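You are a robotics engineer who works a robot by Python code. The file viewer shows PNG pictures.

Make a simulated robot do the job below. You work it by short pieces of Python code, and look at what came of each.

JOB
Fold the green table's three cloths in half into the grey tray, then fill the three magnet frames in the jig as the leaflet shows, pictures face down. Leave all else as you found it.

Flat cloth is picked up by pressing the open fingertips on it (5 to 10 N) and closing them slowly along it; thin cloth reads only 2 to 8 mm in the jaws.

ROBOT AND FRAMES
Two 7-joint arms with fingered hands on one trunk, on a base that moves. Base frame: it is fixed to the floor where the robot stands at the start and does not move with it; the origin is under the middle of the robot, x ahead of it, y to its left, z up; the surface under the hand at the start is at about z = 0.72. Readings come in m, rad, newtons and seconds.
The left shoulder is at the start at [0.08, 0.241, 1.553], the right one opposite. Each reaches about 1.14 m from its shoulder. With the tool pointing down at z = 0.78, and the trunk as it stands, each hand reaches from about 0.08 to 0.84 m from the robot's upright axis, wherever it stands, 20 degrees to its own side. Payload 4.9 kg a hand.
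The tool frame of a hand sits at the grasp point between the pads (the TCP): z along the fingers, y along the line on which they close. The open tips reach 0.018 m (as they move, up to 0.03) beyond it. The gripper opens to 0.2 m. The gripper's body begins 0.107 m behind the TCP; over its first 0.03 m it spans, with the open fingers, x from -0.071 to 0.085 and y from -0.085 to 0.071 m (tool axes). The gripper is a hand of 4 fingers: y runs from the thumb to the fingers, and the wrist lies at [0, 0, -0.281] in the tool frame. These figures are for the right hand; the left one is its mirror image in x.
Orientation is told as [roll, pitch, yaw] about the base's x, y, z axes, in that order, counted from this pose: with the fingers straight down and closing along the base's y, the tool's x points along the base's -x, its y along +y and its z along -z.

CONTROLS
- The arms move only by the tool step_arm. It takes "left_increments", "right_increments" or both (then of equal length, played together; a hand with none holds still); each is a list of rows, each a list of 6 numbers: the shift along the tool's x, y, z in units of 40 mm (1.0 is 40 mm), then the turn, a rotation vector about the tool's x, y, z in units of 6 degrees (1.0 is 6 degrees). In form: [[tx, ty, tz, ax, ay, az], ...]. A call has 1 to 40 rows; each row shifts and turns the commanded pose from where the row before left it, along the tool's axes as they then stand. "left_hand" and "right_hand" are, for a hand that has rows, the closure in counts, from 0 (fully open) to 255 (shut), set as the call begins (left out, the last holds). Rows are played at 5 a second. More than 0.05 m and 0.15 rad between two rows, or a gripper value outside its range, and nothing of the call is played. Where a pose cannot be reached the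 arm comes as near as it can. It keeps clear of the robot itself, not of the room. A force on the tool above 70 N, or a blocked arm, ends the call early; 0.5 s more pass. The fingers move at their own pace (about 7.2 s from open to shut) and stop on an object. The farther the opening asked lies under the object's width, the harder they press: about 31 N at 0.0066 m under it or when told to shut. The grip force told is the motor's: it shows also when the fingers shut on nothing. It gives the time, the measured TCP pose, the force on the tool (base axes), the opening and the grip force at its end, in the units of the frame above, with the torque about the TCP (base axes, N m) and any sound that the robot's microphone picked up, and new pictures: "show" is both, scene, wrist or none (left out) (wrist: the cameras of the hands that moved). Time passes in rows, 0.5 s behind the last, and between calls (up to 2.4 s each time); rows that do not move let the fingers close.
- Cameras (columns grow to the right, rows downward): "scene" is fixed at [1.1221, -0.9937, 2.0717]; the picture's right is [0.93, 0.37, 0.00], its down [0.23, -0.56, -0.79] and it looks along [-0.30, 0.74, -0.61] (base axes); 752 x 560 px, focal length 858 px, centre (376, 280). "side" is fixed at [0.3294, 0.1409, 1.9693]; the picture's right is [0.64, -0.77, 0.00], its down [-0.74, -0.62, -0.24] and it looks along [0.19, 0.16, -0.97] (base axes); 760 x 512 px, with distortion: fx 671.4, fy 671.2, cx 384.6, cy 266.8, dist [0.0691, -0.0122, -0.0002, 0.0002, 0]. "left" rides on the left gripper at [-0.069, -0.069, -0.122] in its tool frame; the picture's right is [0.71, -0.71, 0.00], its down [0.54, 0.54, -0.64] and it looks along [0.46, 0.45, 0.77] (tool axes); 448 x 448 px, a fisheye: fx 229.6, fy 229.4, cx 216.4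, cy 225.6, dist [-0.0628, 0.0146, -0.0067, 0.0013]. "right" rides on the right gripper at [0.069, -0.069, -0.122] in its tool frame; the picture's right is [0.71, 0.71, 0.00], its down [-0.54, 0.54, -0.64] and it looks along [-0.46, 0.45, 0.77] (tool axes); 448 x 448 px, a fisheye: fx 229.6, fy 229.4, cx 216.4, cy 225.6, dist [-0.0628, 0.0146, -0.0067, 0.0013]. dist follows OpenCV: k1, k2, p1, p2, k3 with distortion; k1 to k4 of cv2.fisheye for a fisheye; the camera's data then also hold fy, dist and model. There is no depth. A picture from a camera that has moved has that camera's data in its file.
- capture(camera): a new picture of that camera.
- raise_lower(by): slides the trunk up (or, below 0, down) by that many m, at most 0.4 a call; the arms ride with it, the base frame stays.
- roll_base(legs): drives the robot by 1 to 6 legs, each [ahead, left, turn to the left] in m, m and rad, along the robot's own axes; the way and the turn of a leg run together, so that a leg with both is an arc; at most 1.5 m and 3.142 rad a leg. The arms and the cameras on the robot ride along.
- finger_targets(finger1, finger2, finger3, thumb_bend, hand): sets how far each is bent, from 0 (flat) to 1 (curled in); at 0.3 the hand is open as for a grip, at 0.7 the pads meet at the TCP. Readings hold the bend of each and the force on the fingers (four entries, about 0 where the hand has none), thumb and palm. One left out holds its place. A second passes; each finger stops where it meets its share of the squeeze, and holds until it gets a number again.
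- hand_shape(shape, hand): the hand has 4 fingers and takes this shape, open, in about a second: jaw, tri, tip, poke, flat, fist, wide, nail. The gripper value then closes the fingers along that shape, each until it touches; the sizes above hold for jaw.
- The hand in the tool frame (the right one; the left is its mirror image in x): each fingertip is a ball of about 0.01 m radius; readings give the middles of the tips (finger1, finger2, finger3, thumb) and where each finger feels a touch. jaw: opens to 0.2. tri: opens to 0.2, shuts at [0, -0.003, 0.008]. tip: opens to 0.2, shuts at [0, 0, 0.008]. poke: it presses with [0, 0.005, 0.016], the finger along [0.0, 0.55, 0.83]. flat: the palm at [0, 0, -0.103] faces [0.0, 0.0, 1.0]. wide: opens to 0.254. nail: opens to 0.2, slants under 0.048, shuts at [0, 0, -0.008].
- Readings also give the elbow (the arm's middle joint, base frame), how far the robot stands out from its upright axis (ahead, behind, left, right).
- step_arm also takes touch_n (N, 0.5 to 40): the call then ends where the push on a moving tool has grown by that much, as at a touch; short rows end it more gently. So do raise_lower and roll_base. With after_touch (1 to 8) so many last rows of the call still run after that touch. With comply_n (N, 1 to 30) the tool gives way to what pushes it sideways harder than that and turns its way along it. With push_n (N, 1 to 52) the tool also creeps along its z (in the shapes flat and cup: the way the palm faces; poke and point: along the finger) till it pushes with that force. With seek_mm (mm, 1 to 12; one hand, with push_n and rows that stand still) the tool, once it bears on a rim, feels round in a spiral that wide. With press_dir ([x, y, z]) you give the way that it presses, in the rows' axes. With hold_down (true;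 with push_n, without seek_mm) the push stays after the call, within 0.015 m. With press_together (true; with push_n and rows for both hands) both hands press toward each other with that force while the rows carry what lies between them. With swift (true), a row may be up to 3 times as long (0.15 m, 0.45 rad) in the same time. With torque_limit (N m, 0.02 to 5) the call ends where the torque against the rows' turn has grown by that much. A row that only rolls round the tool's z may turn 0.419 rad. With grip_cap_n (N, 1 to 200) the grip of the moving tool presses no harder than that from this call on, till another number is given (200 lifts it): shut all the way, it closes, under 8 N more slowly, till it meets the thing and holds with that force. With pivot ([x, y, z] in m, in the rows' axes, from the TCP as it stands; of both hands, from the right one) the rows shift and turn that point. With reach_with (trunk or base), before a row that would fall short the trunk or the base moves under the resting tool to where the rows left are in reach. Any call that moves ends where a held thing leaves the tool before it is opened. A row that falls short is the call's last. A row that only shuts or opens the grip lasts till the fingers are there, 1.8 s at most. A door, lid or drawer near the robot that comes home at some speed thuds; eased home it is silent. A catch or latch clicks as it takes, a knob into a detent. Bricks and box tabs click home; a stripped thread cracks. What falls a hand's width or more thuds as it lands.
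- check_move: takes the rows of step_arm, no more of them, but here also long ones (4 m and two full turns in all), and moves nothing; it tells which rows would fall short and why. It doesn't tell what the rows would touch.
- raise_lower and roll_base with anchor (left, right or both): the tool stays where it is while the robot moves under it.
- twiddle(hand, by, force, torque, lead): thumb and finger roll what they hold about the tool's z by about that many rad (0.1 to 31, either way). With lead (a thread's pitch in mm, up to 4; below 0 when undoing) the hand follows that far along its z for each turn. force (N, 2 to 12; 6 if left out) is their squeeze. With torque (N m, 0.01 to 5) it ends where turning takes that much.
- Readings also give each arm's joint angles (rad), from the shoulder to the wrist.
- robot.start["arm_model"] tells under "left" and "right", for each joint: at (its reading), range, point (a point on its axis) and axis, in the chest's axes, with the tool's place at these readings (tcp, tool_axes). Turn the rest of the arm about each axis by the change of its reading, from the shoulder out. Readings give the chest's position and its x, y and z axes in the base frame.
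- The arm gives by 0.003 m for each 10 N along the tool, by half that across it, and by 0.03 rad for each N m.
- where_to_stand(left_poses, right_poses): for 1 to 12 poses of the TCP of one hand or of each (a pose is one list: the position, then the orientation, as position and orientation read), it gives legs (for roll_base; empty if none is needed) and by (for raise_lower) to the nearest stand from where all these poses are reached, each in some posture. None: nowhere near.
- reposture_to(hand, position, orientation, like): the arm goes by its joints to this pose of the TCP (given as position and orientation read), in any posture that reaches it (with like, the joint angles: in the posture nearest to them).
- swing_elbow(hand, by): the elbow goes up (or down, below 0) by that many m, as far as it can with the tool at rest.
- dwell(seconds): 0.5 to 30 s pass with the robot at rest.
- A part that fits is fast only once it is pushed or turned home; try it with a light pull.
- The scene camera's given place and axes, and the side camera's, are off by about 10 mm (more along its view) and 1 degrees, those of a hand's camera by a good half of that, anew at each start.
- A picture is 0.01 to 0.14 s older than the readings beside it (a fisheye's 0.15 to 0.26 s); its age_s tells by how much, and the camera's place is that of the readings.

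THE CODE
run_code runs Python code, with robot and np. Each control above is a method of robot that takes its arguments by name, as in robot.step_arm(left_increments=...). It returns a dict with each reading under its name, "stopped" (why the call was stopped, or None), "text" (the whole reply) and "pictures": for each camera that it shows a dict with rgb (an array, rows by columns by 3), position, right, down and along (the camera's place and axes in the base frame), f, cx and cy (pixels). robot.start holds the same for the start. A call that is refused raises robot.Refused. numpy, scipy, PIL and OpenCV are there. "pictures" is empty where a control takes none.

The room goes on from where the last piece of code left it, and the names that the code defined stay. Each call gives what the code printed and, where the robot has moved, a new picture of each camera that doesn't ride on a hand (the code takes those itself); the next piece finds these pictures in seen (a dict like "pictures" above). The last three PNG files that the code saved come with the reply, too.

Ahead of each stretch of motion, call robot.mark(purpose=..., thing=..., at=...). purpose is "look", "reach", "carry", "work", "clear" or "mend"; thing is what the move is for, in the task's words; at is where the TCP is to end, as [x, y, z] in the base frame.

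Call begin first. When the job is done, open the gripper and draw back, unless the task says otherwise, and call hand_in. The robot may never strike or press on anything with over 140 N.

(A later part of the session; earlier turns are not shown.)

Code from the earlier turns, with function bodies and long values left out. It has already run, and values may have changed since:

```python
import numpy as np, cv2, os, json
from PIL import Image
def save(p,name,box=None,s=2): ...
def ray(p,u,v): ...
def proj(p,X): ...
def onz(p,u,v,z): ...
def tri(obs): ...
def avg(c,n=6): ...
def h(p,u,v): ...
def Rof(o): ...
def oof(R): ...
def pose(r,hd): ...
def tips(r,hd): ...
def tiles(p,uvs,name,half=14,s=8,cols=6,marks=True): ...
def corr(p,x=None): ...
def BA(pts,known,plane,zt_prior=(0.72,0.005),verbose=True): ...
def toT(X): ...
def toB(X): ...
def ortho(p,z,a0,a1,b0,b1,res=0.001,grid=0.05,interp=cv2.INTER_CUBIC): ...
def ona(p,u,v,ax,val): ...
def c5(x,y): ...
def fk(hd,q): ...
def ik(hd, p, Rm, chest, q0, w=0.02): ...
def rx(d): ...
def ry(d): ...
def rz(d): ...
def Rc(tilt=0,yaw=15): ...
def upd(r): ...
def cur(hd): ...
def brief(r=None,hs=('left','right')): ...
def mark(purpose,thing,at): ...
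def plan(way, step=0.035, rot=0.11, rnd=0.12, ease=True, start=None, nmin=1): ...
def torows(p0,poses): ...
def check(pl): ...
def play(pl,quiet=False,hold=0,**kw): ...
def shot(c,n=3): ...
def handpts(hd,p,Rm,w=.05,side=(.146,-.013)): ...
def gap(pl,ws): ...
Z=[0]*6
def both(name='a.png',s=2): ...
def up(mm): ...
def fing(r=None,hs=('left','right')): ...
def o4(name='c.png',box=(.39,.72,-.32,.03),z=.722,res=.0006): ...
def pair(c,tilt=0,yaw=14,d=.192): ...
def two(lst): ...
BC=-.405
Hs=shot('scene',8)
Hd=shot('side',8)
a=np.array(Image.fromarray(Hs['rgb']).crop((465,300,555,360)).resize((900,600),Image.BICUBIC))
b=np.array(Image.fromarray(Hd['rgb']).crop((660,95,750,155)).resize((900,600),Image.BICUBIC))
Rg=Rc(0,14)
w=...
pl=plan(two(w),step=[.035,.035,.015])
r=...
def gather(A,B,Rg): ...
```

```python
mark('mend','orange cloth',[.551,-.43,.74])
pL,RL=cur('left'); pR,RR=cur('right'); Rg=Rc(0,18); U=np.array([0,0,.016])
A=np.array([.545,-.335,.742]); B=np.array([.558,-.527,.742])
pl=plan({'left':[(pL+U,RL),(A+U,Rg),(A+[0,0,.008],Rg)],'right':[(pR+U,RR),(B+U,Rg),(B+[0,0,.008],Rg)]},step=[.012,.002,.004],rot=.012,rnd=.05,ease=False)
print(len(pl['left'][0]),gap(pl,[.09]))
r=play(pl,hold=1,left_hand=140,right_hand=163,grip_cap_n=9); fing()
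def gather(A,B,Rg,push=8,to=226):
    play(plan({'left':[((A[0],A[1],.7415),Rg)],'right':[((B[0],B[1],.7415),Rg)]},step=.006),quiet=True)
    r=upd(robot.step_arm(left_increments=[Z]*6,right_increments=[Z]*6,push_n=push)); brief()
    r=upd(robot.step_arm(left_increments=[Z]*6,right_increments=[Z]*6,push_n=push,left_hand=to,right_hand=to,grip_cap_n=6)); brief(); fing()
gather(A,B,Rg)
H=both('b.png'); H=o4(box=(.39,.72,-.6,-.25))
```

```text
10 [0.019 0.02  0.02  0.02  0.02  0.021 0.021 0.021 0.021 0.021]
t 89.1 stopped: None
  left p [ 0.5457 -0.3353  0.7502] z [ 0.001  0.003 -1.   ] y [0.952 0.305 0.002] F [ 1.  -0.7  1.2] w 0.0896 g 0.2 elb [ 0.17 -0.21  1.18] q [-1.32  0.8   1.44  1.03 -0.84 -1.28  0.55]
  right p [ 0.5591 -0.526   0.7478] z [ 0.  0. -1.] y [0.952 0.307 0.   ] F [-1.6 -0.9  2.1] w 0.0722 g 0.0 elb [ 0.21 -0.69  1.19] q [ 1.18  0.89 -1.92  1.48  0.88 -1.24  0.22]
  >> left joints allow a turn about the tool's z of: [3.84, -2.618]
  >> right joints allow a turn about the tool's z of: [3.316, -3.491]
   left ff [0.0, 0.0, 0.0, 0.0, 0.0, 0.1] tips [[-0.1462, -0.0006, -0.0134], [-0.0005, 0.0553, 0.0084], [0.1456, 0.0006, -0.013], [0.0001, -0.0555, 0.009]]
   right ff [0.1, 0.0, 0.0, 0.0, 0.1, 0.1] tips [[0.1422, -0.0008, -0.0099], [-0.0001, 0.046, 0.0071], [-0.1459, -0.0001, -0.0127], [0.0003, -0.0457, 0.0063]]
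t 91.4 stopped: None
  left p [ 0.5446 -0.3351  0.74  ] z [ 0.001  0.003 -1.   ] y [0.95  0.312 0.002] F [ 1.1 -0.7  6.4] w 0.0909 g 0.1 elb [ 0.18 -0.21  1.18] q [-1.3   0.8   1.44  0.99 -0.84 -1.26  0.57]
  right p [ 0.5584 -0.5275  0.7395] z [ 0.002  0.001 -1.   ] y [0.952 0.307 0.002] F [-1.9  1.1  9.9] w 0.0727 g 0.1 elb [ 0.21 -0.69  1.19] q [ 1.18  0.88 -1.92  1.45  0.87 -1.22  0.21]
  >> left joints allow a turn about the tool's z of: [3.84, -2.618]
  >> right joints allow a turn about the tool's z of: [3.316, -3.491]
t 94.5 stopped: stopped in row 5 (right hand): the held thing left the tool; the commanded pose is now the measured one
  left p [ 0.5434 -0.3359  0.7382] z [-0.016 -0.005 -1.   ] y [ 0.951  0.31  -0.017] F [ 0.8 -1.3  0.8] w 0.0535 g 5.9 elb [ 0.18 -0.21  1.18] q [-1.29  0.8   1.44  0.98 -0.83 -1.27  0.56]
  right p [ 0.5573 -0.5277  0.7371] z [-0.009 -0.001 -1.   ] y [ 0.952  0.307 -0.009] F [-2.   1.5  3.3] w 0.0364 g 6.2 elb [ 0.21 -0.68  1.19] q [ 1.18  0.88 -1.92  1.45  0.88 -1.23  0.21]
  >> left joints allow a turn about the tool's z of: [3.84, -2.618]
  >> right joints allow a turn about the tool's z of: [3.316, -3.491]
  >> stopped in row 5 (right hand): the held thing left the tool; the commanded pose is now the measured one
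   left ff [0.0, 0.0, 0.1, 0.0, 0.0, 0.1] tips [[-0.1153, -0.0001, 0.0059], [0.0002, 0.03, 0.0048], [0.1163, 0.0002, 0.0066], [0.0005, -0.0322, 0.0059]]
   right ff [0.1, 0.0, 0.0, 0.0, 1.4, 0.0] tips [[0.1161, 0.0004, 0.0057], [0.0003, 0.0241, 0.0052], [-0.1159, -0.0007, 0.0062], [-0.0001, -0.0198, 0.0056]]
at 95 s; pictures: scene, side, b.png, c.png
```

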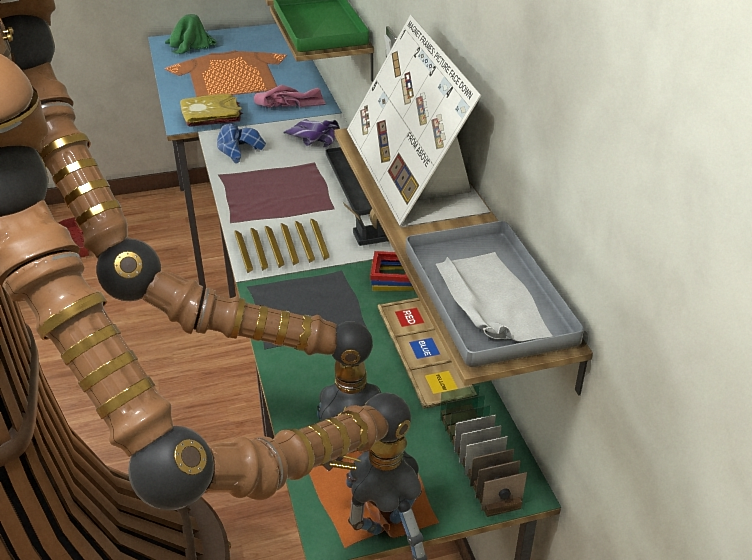

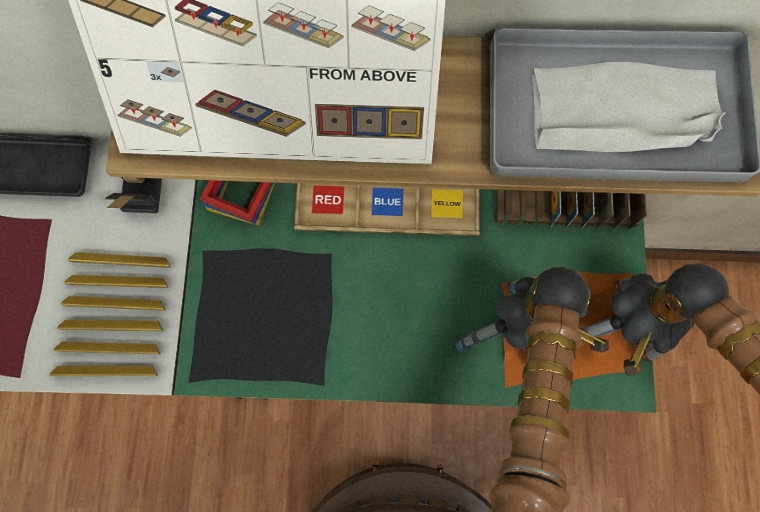

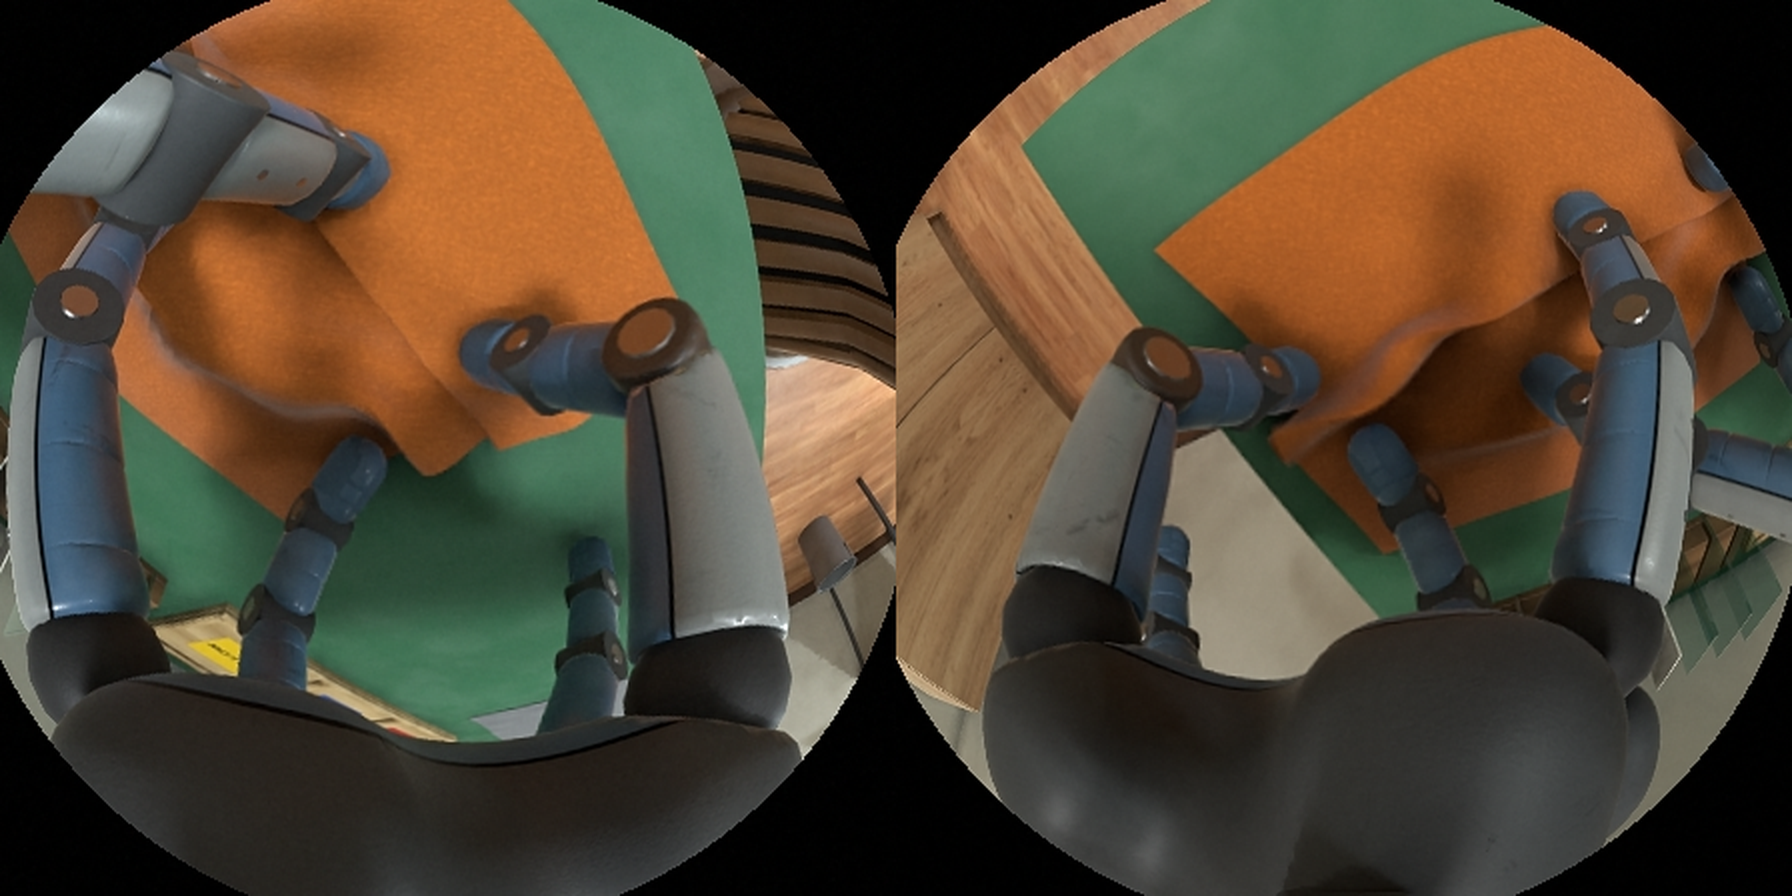

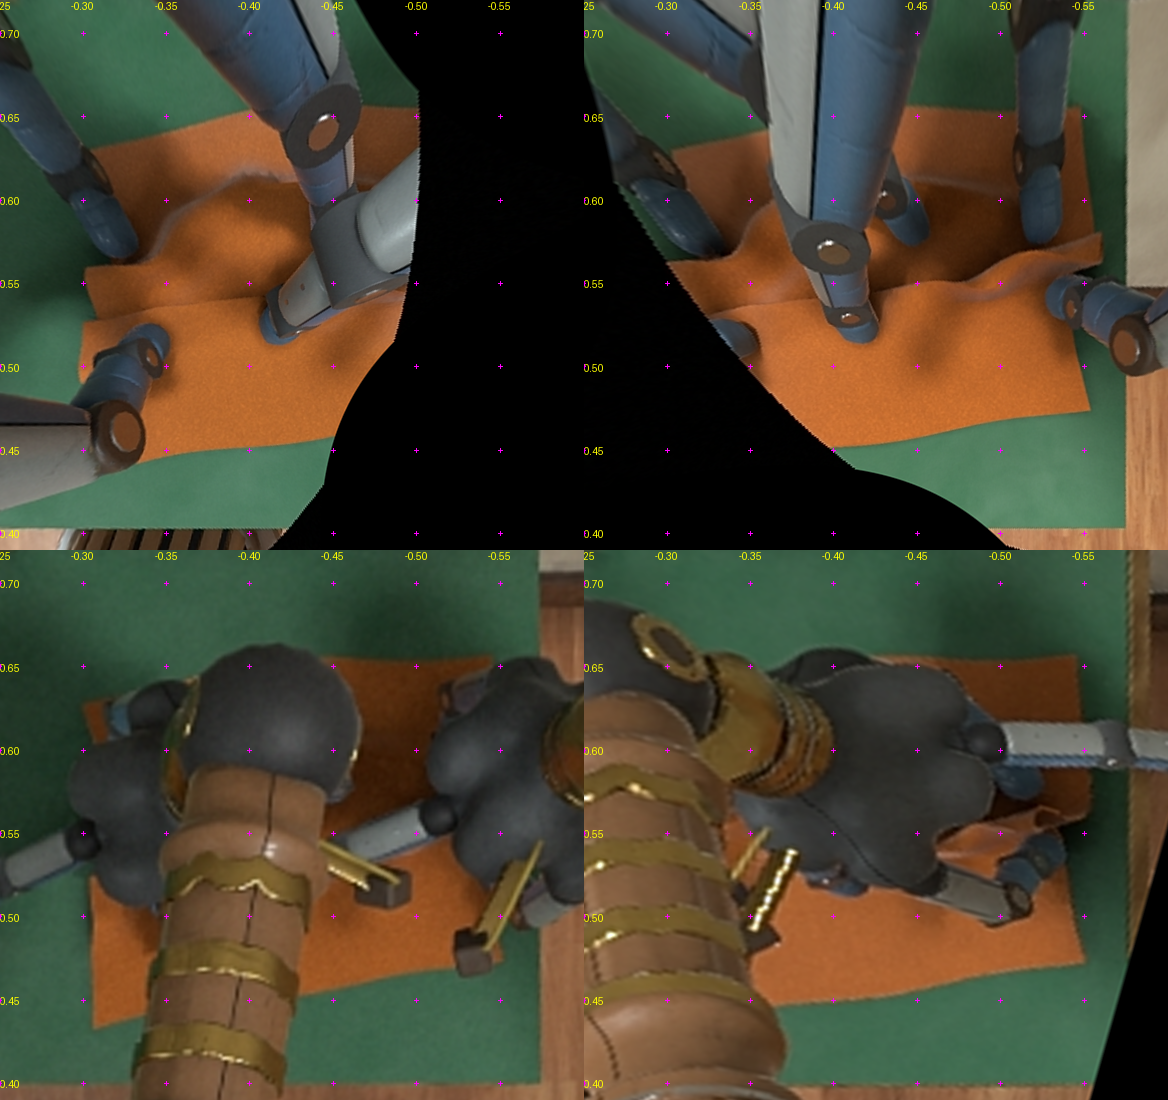

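```python
def pinch(cap=9,z=.7415):
    pL,RL=cur('left'); pR,RR=cur('right')
    pl=plan({'left':[((pL[0],pL[1],z),Rg)],'right':[((pR[0],pR[1],z),Rg)]},step=.005,ease=False)
    r=play(pl,hold=10,left_hand=255,right_hand=255,grip_cap_n=cap); fing()
    H=both()
    save(np.hstack([H['left']['rgb'][110:310,110:320],H['right']['rgb'][110:310,110:320]]),'c.png',s=4.5)
pinch()
```

```text
t 97.6 stopped: None
  left p [ 0.5431 -0.3364  0.7415] z [ 0.003 -0.001 -1.   ] y [0.951 0.31  0.003] F [ 1.8 -0.6 -0.5] w 0.0259 g 9.3 elb [ 0.17 -0.21  1.17] q [-1.31  0.79  1.44  1.   -0.83 -1.26  0.56]
  right p [ 0.557  -0.5282  0.7426] z [ 0.003 -0.001 -1.   ] y [0.952 0.305 0.002] F [-2.4  0.3  4.9] w 0.0 g 9.0 elb [ 0.21 -0.69  1.19] q [ 1.19  0.88 -1.92  1.47  0.87 -1.23  0.22]
  >> left joints allow a turn about the tool's z of: [3.84, -2.618]
  >> right joints allow a turn about the tool's z of: [3.316, -3.491]
   left ff [0.0, 0.1, 0.1, 0.1, 0.0, 0.0] tips [[-0.1153, -0.0001, 0.0059], [0.0006, 0.0123, 0.0021], [0.1163, 0.0002, 0.0066], [-0.0011, -0.0141, 0.004]]
   right ff [0.1, 0.0, 0.1, 0.0, 0.0, 0.0] tips [[0.1209, 0.0002, 0.0045], [0.0003, 0.0141, 0.0112], [-0.1202, 0.0001, 0.0045], [0.0006, -0.0053, 0.0108]]
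at 98 s; pictures: scene, side, a.png, c.png
```

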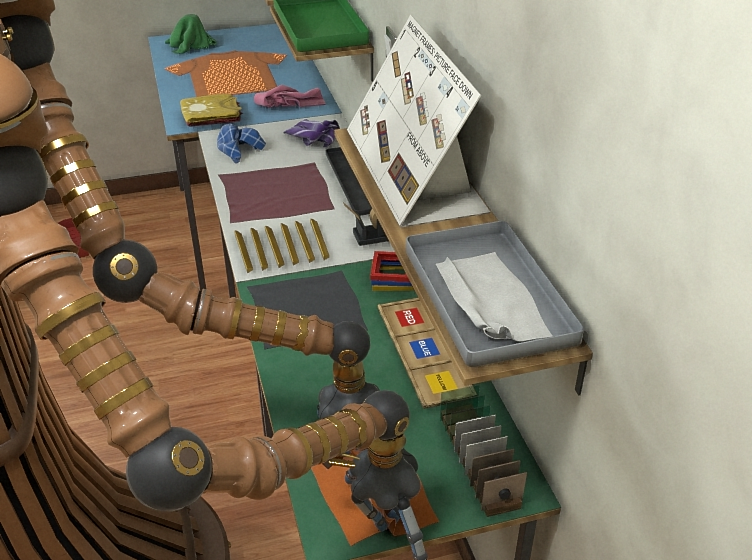

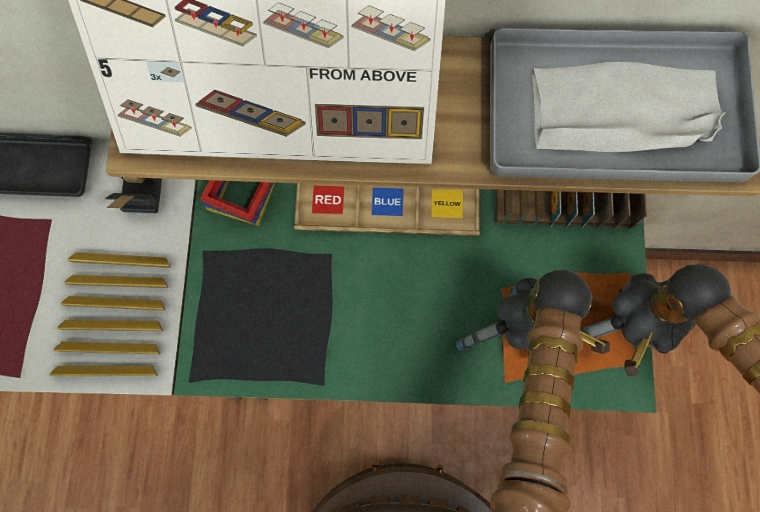

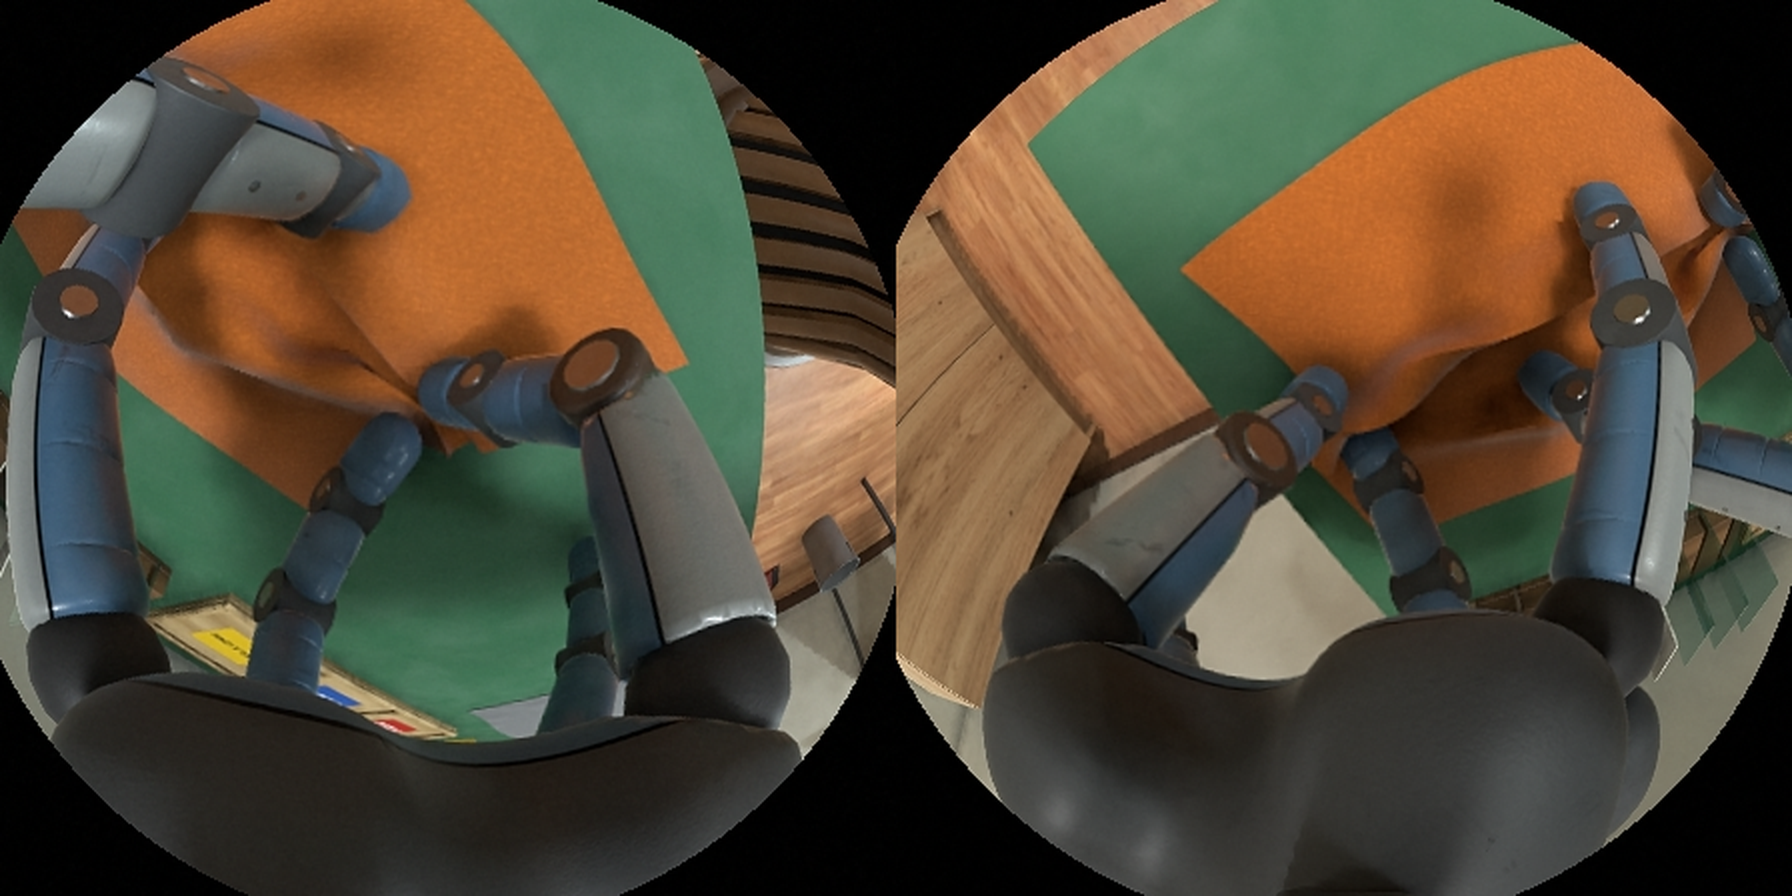

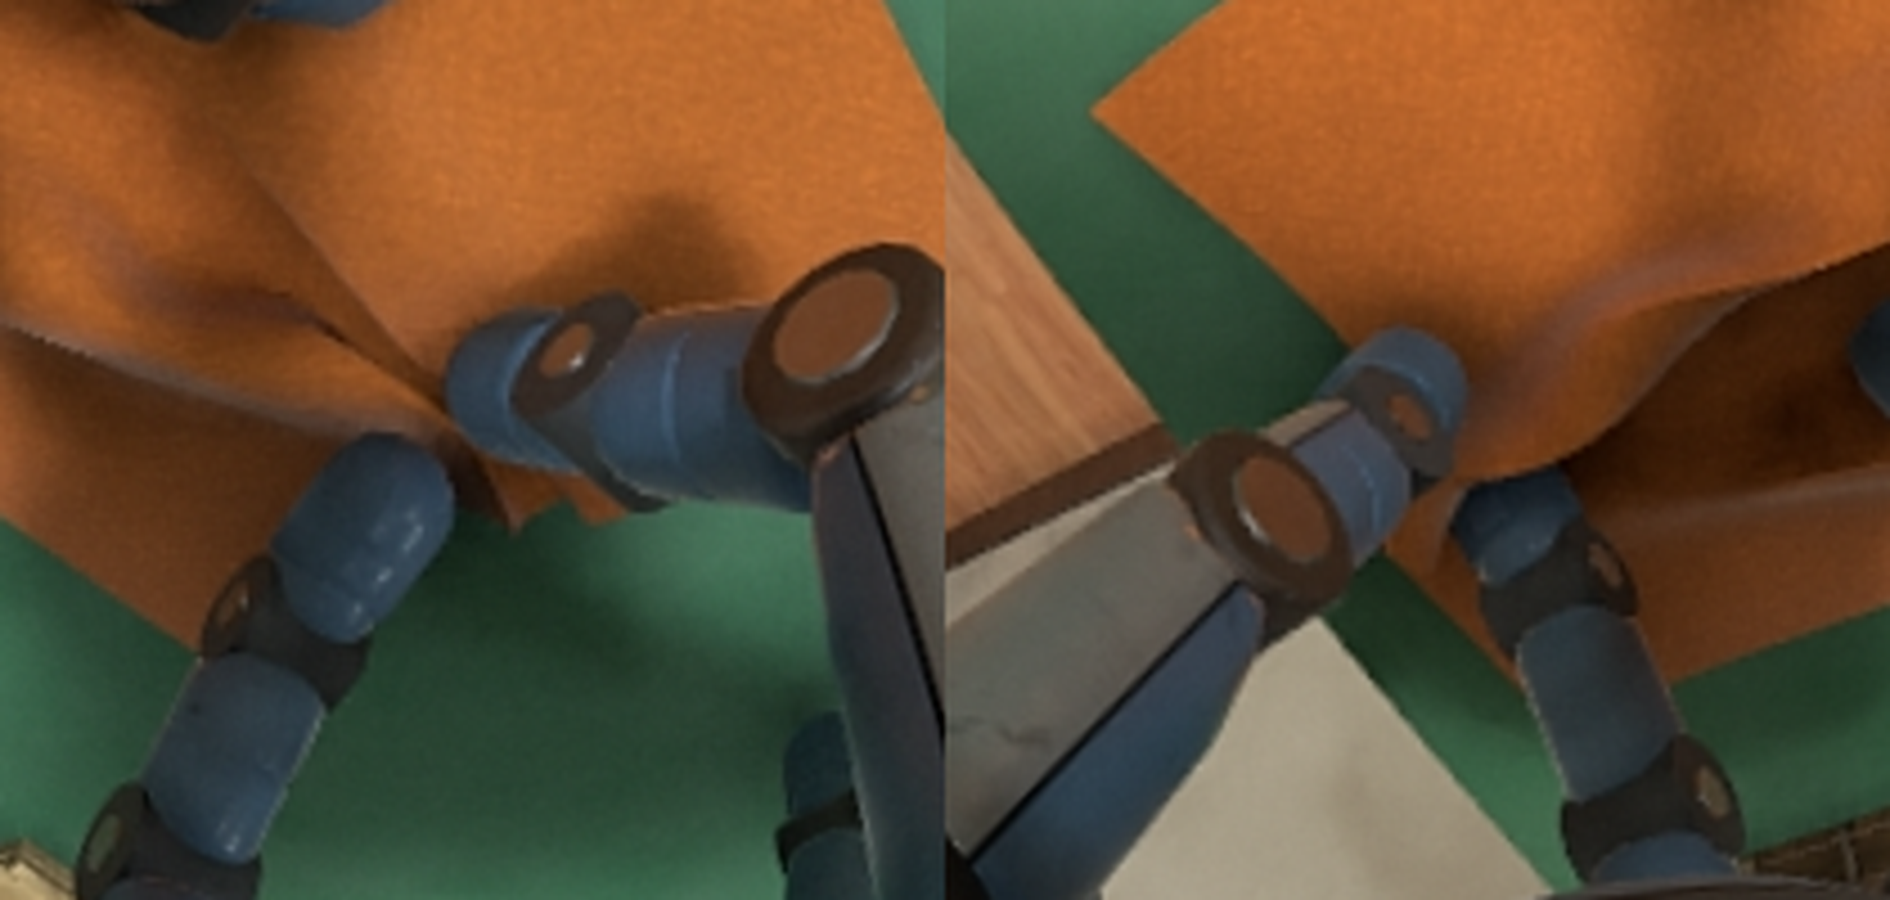

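```python
pL,RL=cur('left')
r=play(plan({'left':[((pL[0],pL[1],.7402),Rg)]},step=.005,ease=False),hold=2,left_hand=208); fing(hs=['left'])
r=upd(robot.step_arm(left_increments=[Z]*6,left_hand=255,grip_cap_n=9)); brief(); fing()
H=both()
save(np.hstack([H['left']['rgb'][110:310,110:320],H['right']['rgb'][110:310,110:320]]),'c.png',s=4.5)
```

```text
t 98.7 stopped: None
  left p [ 0.5433 -0.3359  0.7406] z [ 0.003 -0.001 -1.   ] y [0.951 0.31  0.003] F [ 1.7 -1.2  0.3] w 0.0376 g 0.2 elb [ 0.17 -0.21  1.17] q [-1.31  0.79  1.44  1.   -0.83 -1.26  0.56]
  >> left joints allow a turn about the tool's z of: [3.84, -2.618]
   left ff [0.1, 0.1, 0.1, 0.0, 0.0, 0.0] tips [[-0.1455, -0.0003, -0.0131], [-0.0001, 0.028, 0.0081], [0.1457, 0.0007, -0.0131], [0.0008, -0.0278, 0.0089]]
t 101.8 stopped: None
  left p [ 0.5431 -0.336   0.7409] z [ 0.003 -0.001 -1.   ] y [0.951 0.31  0.002] F [ 2.2 -0.9  3.1] w 0.0029 g 8.9 elb [ 0.17 -0.21  1.17] q [-1.31  0.79  1.44  1.   -0.83 -1.26  0.56]
  right p [ 0.557  -0.5282  0.7427] z [ 0.003 -0.001 -1.   ] y [0.952 0.305 0.002] F [-2.3  0.3  4.8] w 0.0 g 8.5 elb [ 0.21 -0.69  1.19] q [ 1.19  0.88 -1.92  1.47  0.87 -1.23  0.22]
  >> left joints allow a turn about the tool's z of: [3.84, -2.618]
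   left ff [0.0, 0.0, 0.0, 0.0, 0.0, 0.0] tips [[-0.1261, 0.0002, 0.0027], [-0.0003, 0.0042, 0.0082], [0.1167, -0.0003, 0.006], [0.0005, -0.0153, 0.0072]]
   right ff [0.0, 0.0, 0.0, 0.0, 0.1, 0.1] tips [[0.1157, 0.0004, 0.0056], [0.0003, 0.0141, 0.0112], [-0.1156, 0.0, 0.0059], [0.0006, -0.0053, 0.0108]]
at 102 s; pictures: scene, side, a.png, c.png
```

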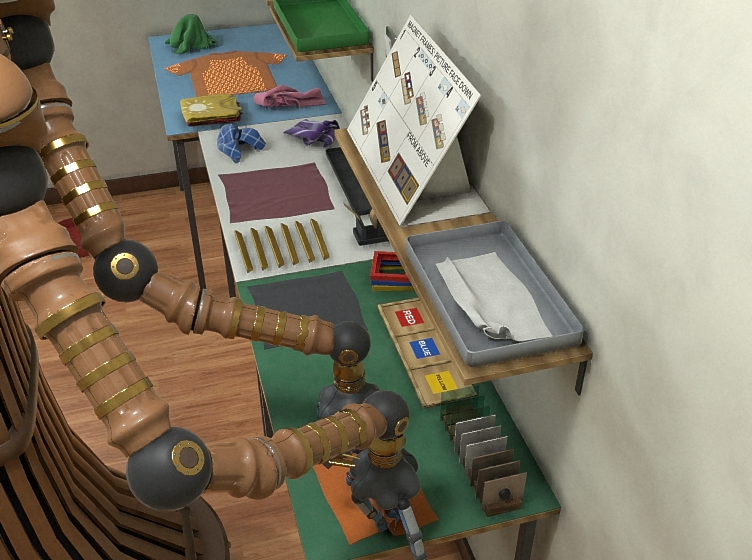

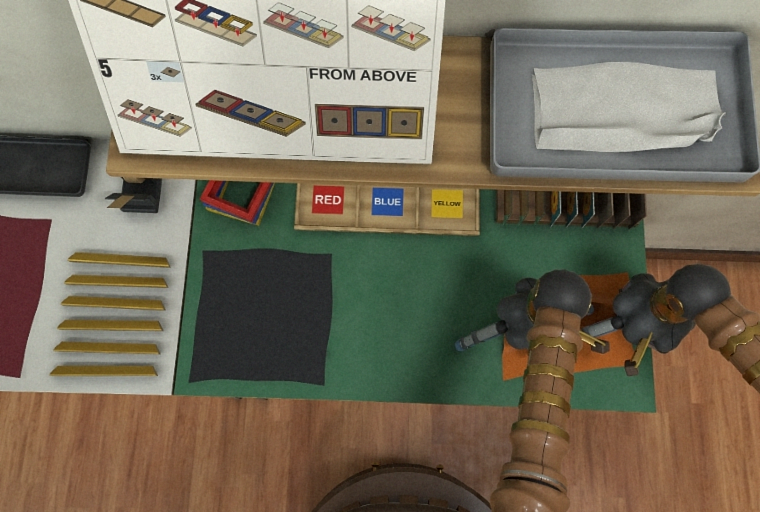

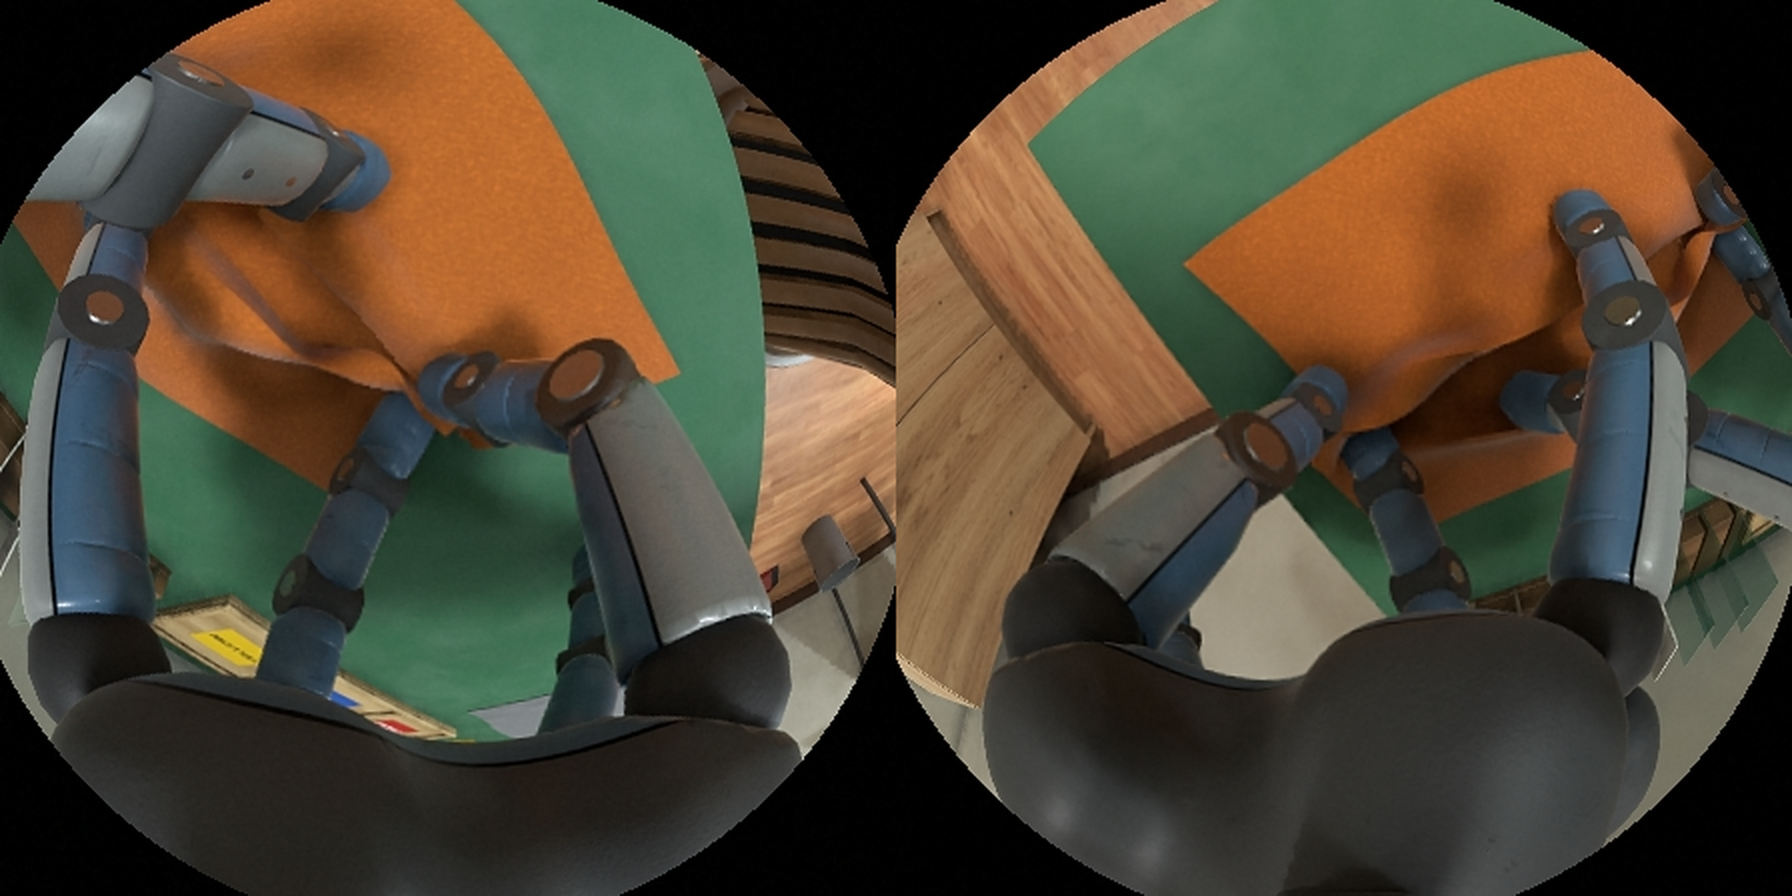

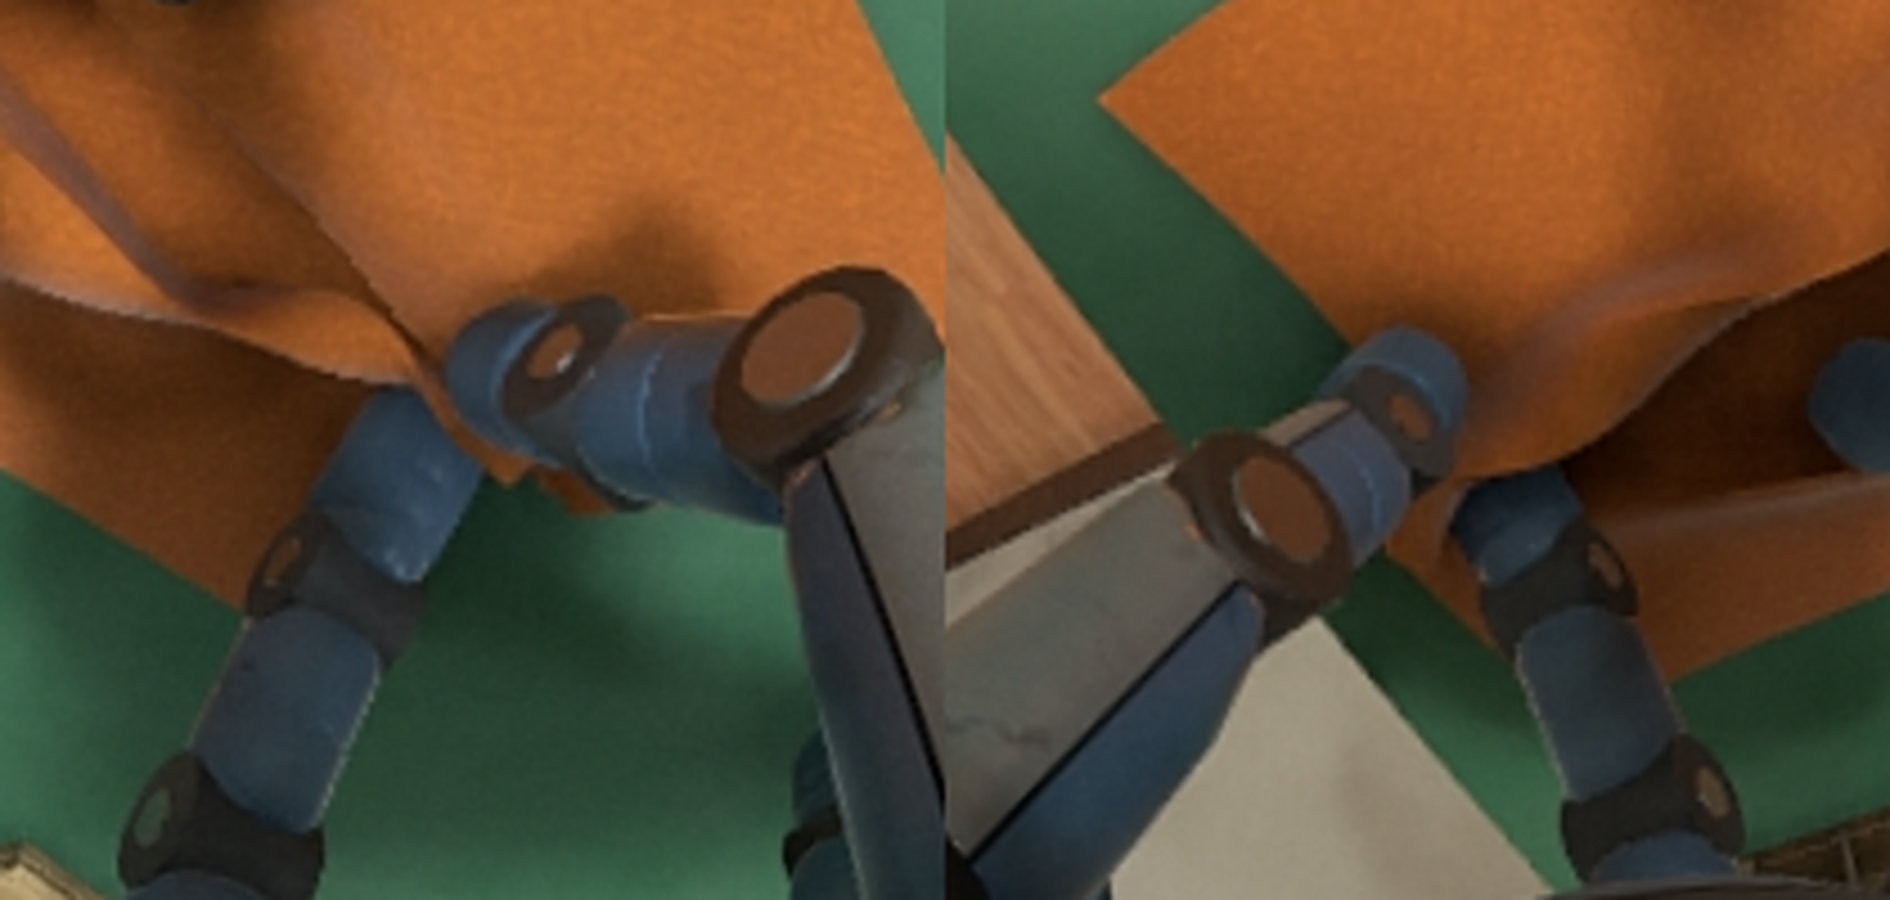

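```python
mark('work','orange cloth',[.55,-.425,.92])
pL,RL=cur('left'); pR,RR=cur('right'); U=np.array([0,0,.04])
def pair(c,tilt=0,yaw=14,d=.192,oy=(0,0)):
    c=np.array(c,float); Rm=Rc(tilt,yaw); return (c+[0,d/2,0]-Rm[:,1]*oy[0],Rm),(c-[0,d/2,0]-Rm[:,1]*oy[1],Rm)
OY=(-.005,.004)
w=[((pL+U,RL),(pR+U,RR)),pair((.55,-.43,.86),0,14,.193,OY),pair((.555,-.425,.92),8,13,.193,OY)]
pl=plan(two(w),step=[.01,.02,.025]); print(gap(pl,[.0]).min())
r=play(pl); fing()
H=both(); save(shot('scene'),'c.png',(280,330,480,560),5)
```

```text
0.02
t 104.7 stopped: None
  left p [ 0.56   -0.3278  0.92  ] z [ 0.14  -0.004 -0.99 ] y [0.966 0.222 0.135] F [ 0.3  0.3 -0.3] w 0.0029 g 9.0 elb [ 0.11 -0.24  1.19] q [-1.51  0.84  1.4   1.5  -0.84 -1.51  0.34]
  right p [ 0.5504 -0.5229  0.918 ] z [ 0.144  0.003 -0.99 ] y [0.964 0.226 0.14 ] F [-0.9  0.8 -0.4] w 0.0 g 8.7 elb [ 0.16 -0.75  1.24] q [ 1.36  1.01 -1.86  1.94  0.86 -1.42  0.44]
  >> left joints allow a turn about the tool's z of: [3.84, -2.793]
  >> right joints allow a turn about the tool's z of: [3.316, -4.014]
   left ff [0.1, 0.1, 0.0, 0.0, 0.0, 0.1] tips [[-0.1261, 0.0002, 0.0027], [-0.0003, 0.0042, 0.0082], [0.1147, 0.0009, 0.0059], [-0.0003, -0.0132, 0.0067]]
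   right ff [0.1, 0.0, 0.1, 0.0, 0.0, 0.0] tips [[0.1157, 0.0004, 0.0056], [0.0003, 0.0141, 0.0112], [-0.1156, 0.0, 0.0059], [0.0006, -0.0053, 0.0108]]
at 106 s; pictures: scene, side, a.png, c.png
```

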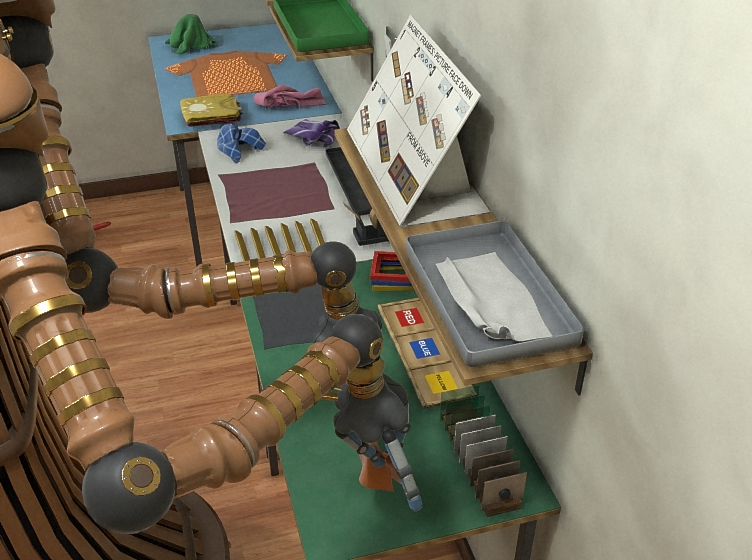

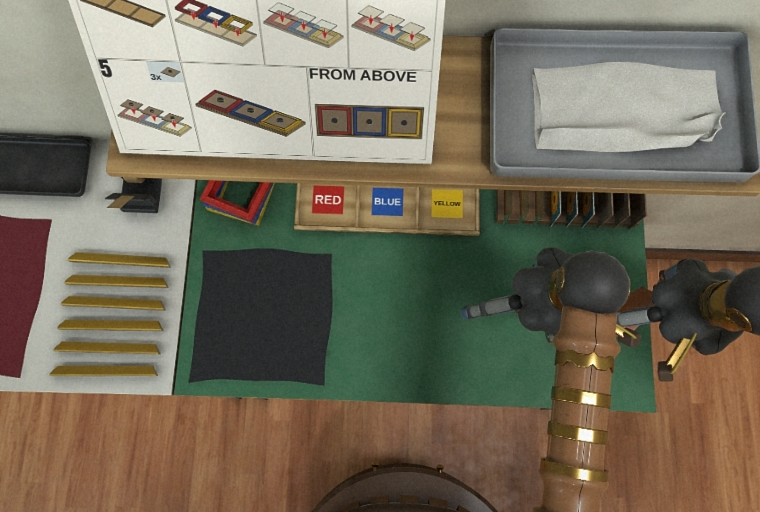

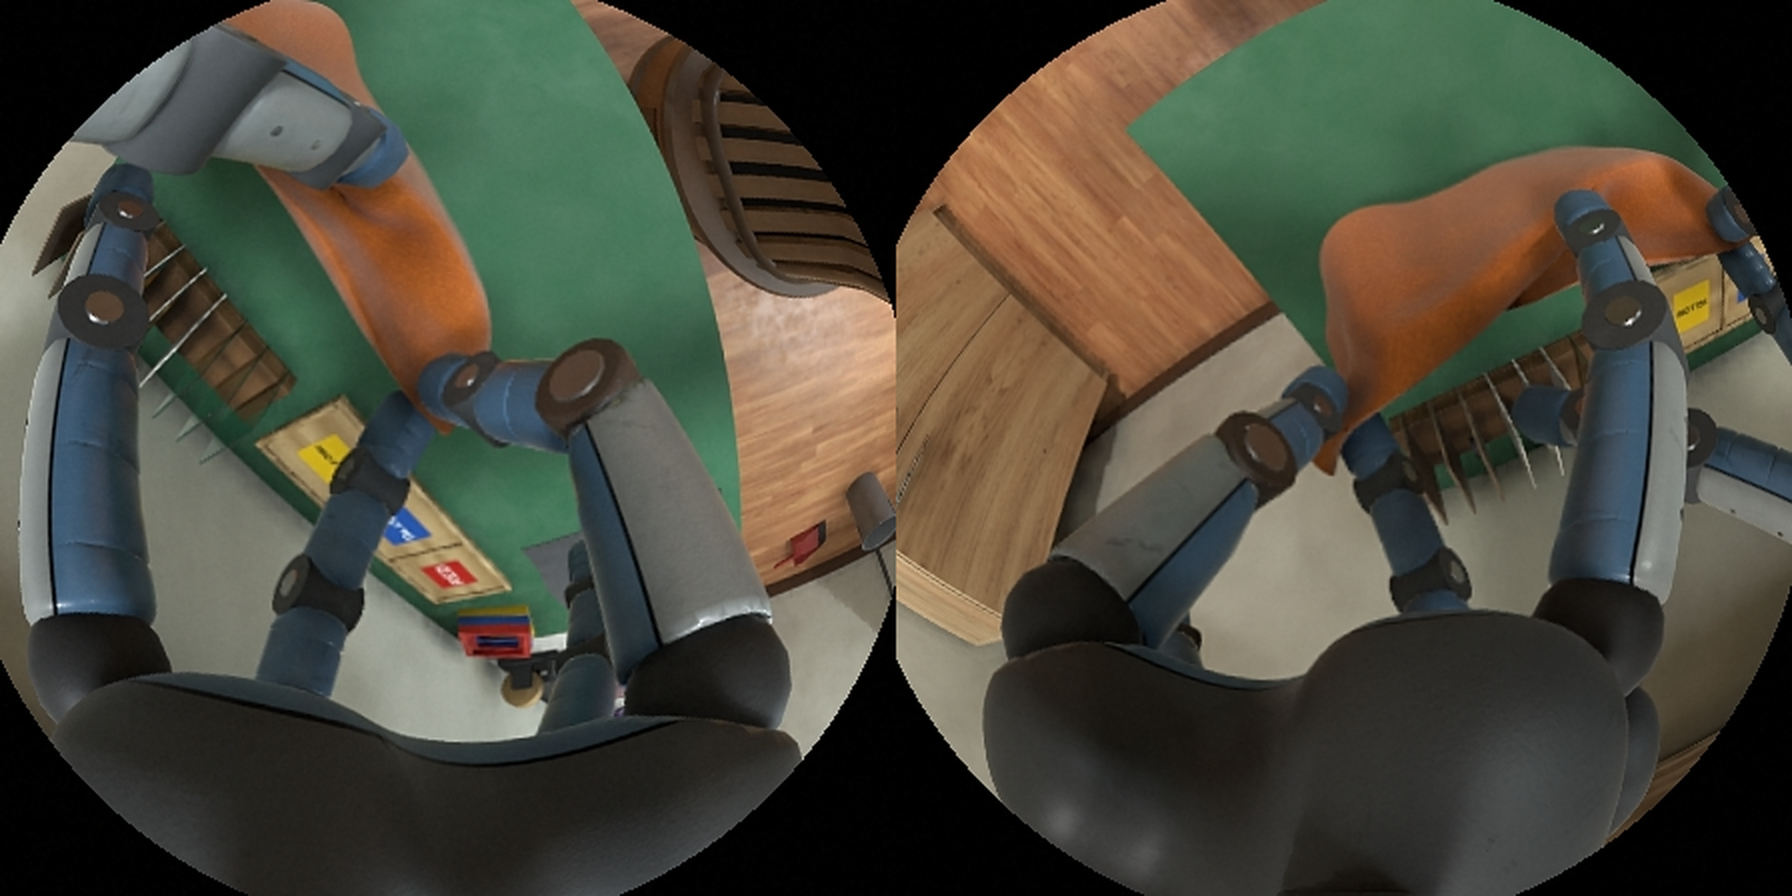

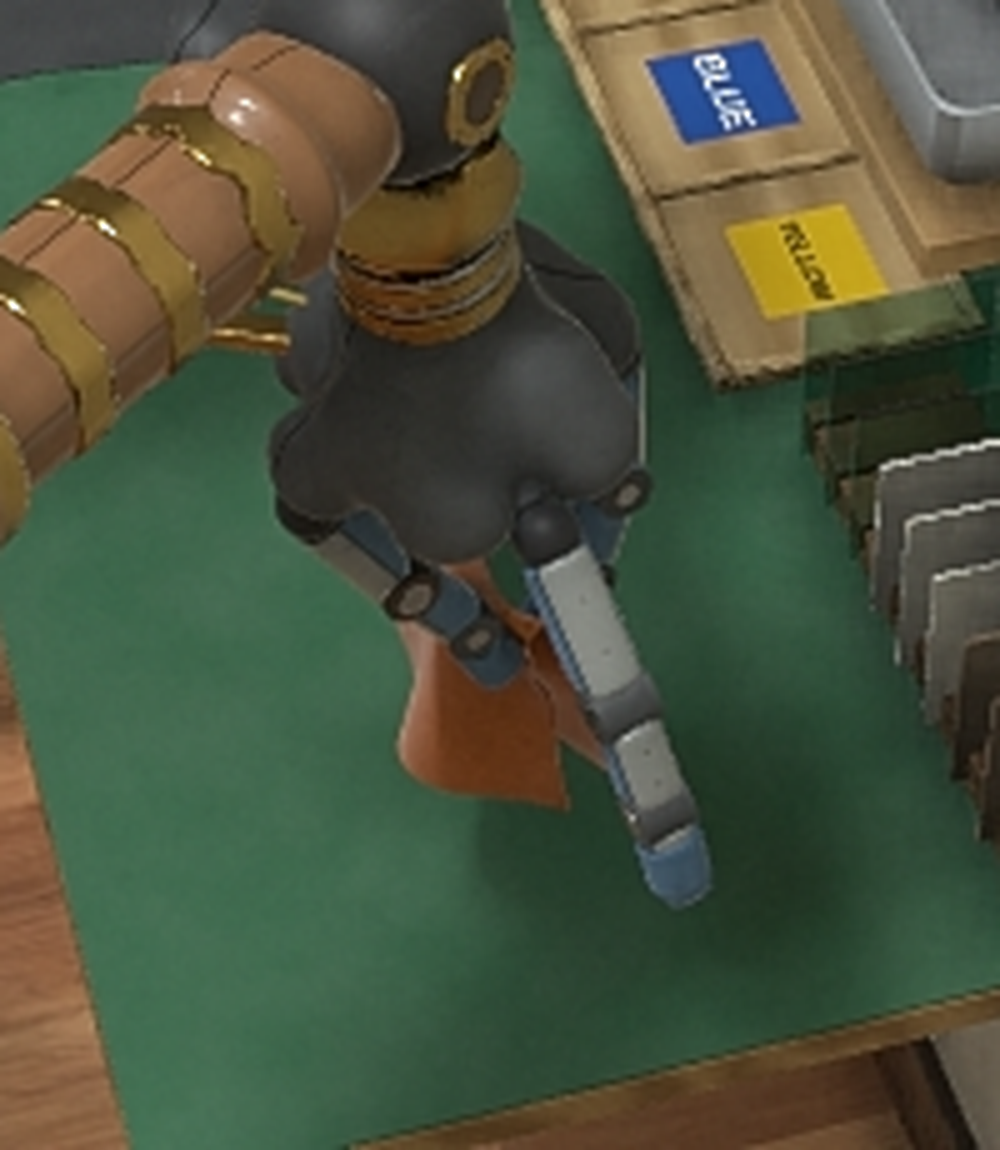

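```python
mark('carry','orange cloth',[.74,-.405,1.16])
DD=.197
w=[pair((.575,-.415,1.10),26,13,DD,OY),pair((.61,BC,1.295),40,13,DD,OY),pair((.78,BC,1.295),40,13,DD,OY),pair((.843,BC,1.265),40,13,DD,OY)]
pl=plan(two(w),step=[.03,.03,.025,.02],rot=.08); r=check(pl)
if 'every row is in reach' in r['text']:
    r=play(pl); fing()
    H=both(); Hs=shot('scene'); save(Hs,'c.png',(380,130,620,400),4)
```

```text
CHECK 25 every row is in reach
left fingertips at the last pose, as now bent (base frame): [[0.951, 0.193, 1.283], [0.864, 0.283, 1.263], [0.776, 0.355, 1.246], [0.855, 0.27, 1.253]]
right fingertips at the last pose, as now bent (base frame): [[0.89, 0.196, 1.24], [0.984, 0.13, 1.262], [1.06, 0.042, 1.274], [0.975, 0.118, 1.25]]
t 112.3 stopped: None
  left p [ 0.847  -0.3063  1.2668] z [ 0.641  0.004 -0.767] y [0.747 0.224 0.626] F [ 2.3 -0.8  2.3] w 0.0029 g 8.8 elb [ 0.27 -0.27  1.34] q [-1.1   1.19  1.    1.34 -1.02 -1.29  0.22]
  right p [ 0.8396 -0.5028  1.2623] z [ 0.641 -0.003 -0.768] y [0.749 0.226 0.624] F [-1.1  1.6 -0.7] w 0.0 g 8.8 elb [ 0.32 -0.73  1.38] q [ 0.97  1.3  -1.32  1.76  0.89 -1.32  0.48]
  >> left joints allow a turn about the tool's z of: [4.538, -2.793]
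  >> right joints allow a turn about the tool's z of: [3.491, -3.84]
   left ff [0.0, 0.0, 0.0, 0.0, 0.1, 0.1] tips [[-0.1273, 0.0004, 0.0021], [-0.0003, 0.0042, 0.0082], [0.1147, 0.0009, 0.0059], [-0.0003, -0.0132, 0.0067]]
   right ff [0.1, 0.1, 0.1, 0.1, 0.0, 0.0] tips [[0.1157, 0.0004, 0.0056], [0.0003, 0.0141, 0.0112], [-0.1156, 0.0, 0.0059], [0.0006, -0.0053, 0.0108]]
at 113 s; pictures: scene, side, a.png, c.png
```

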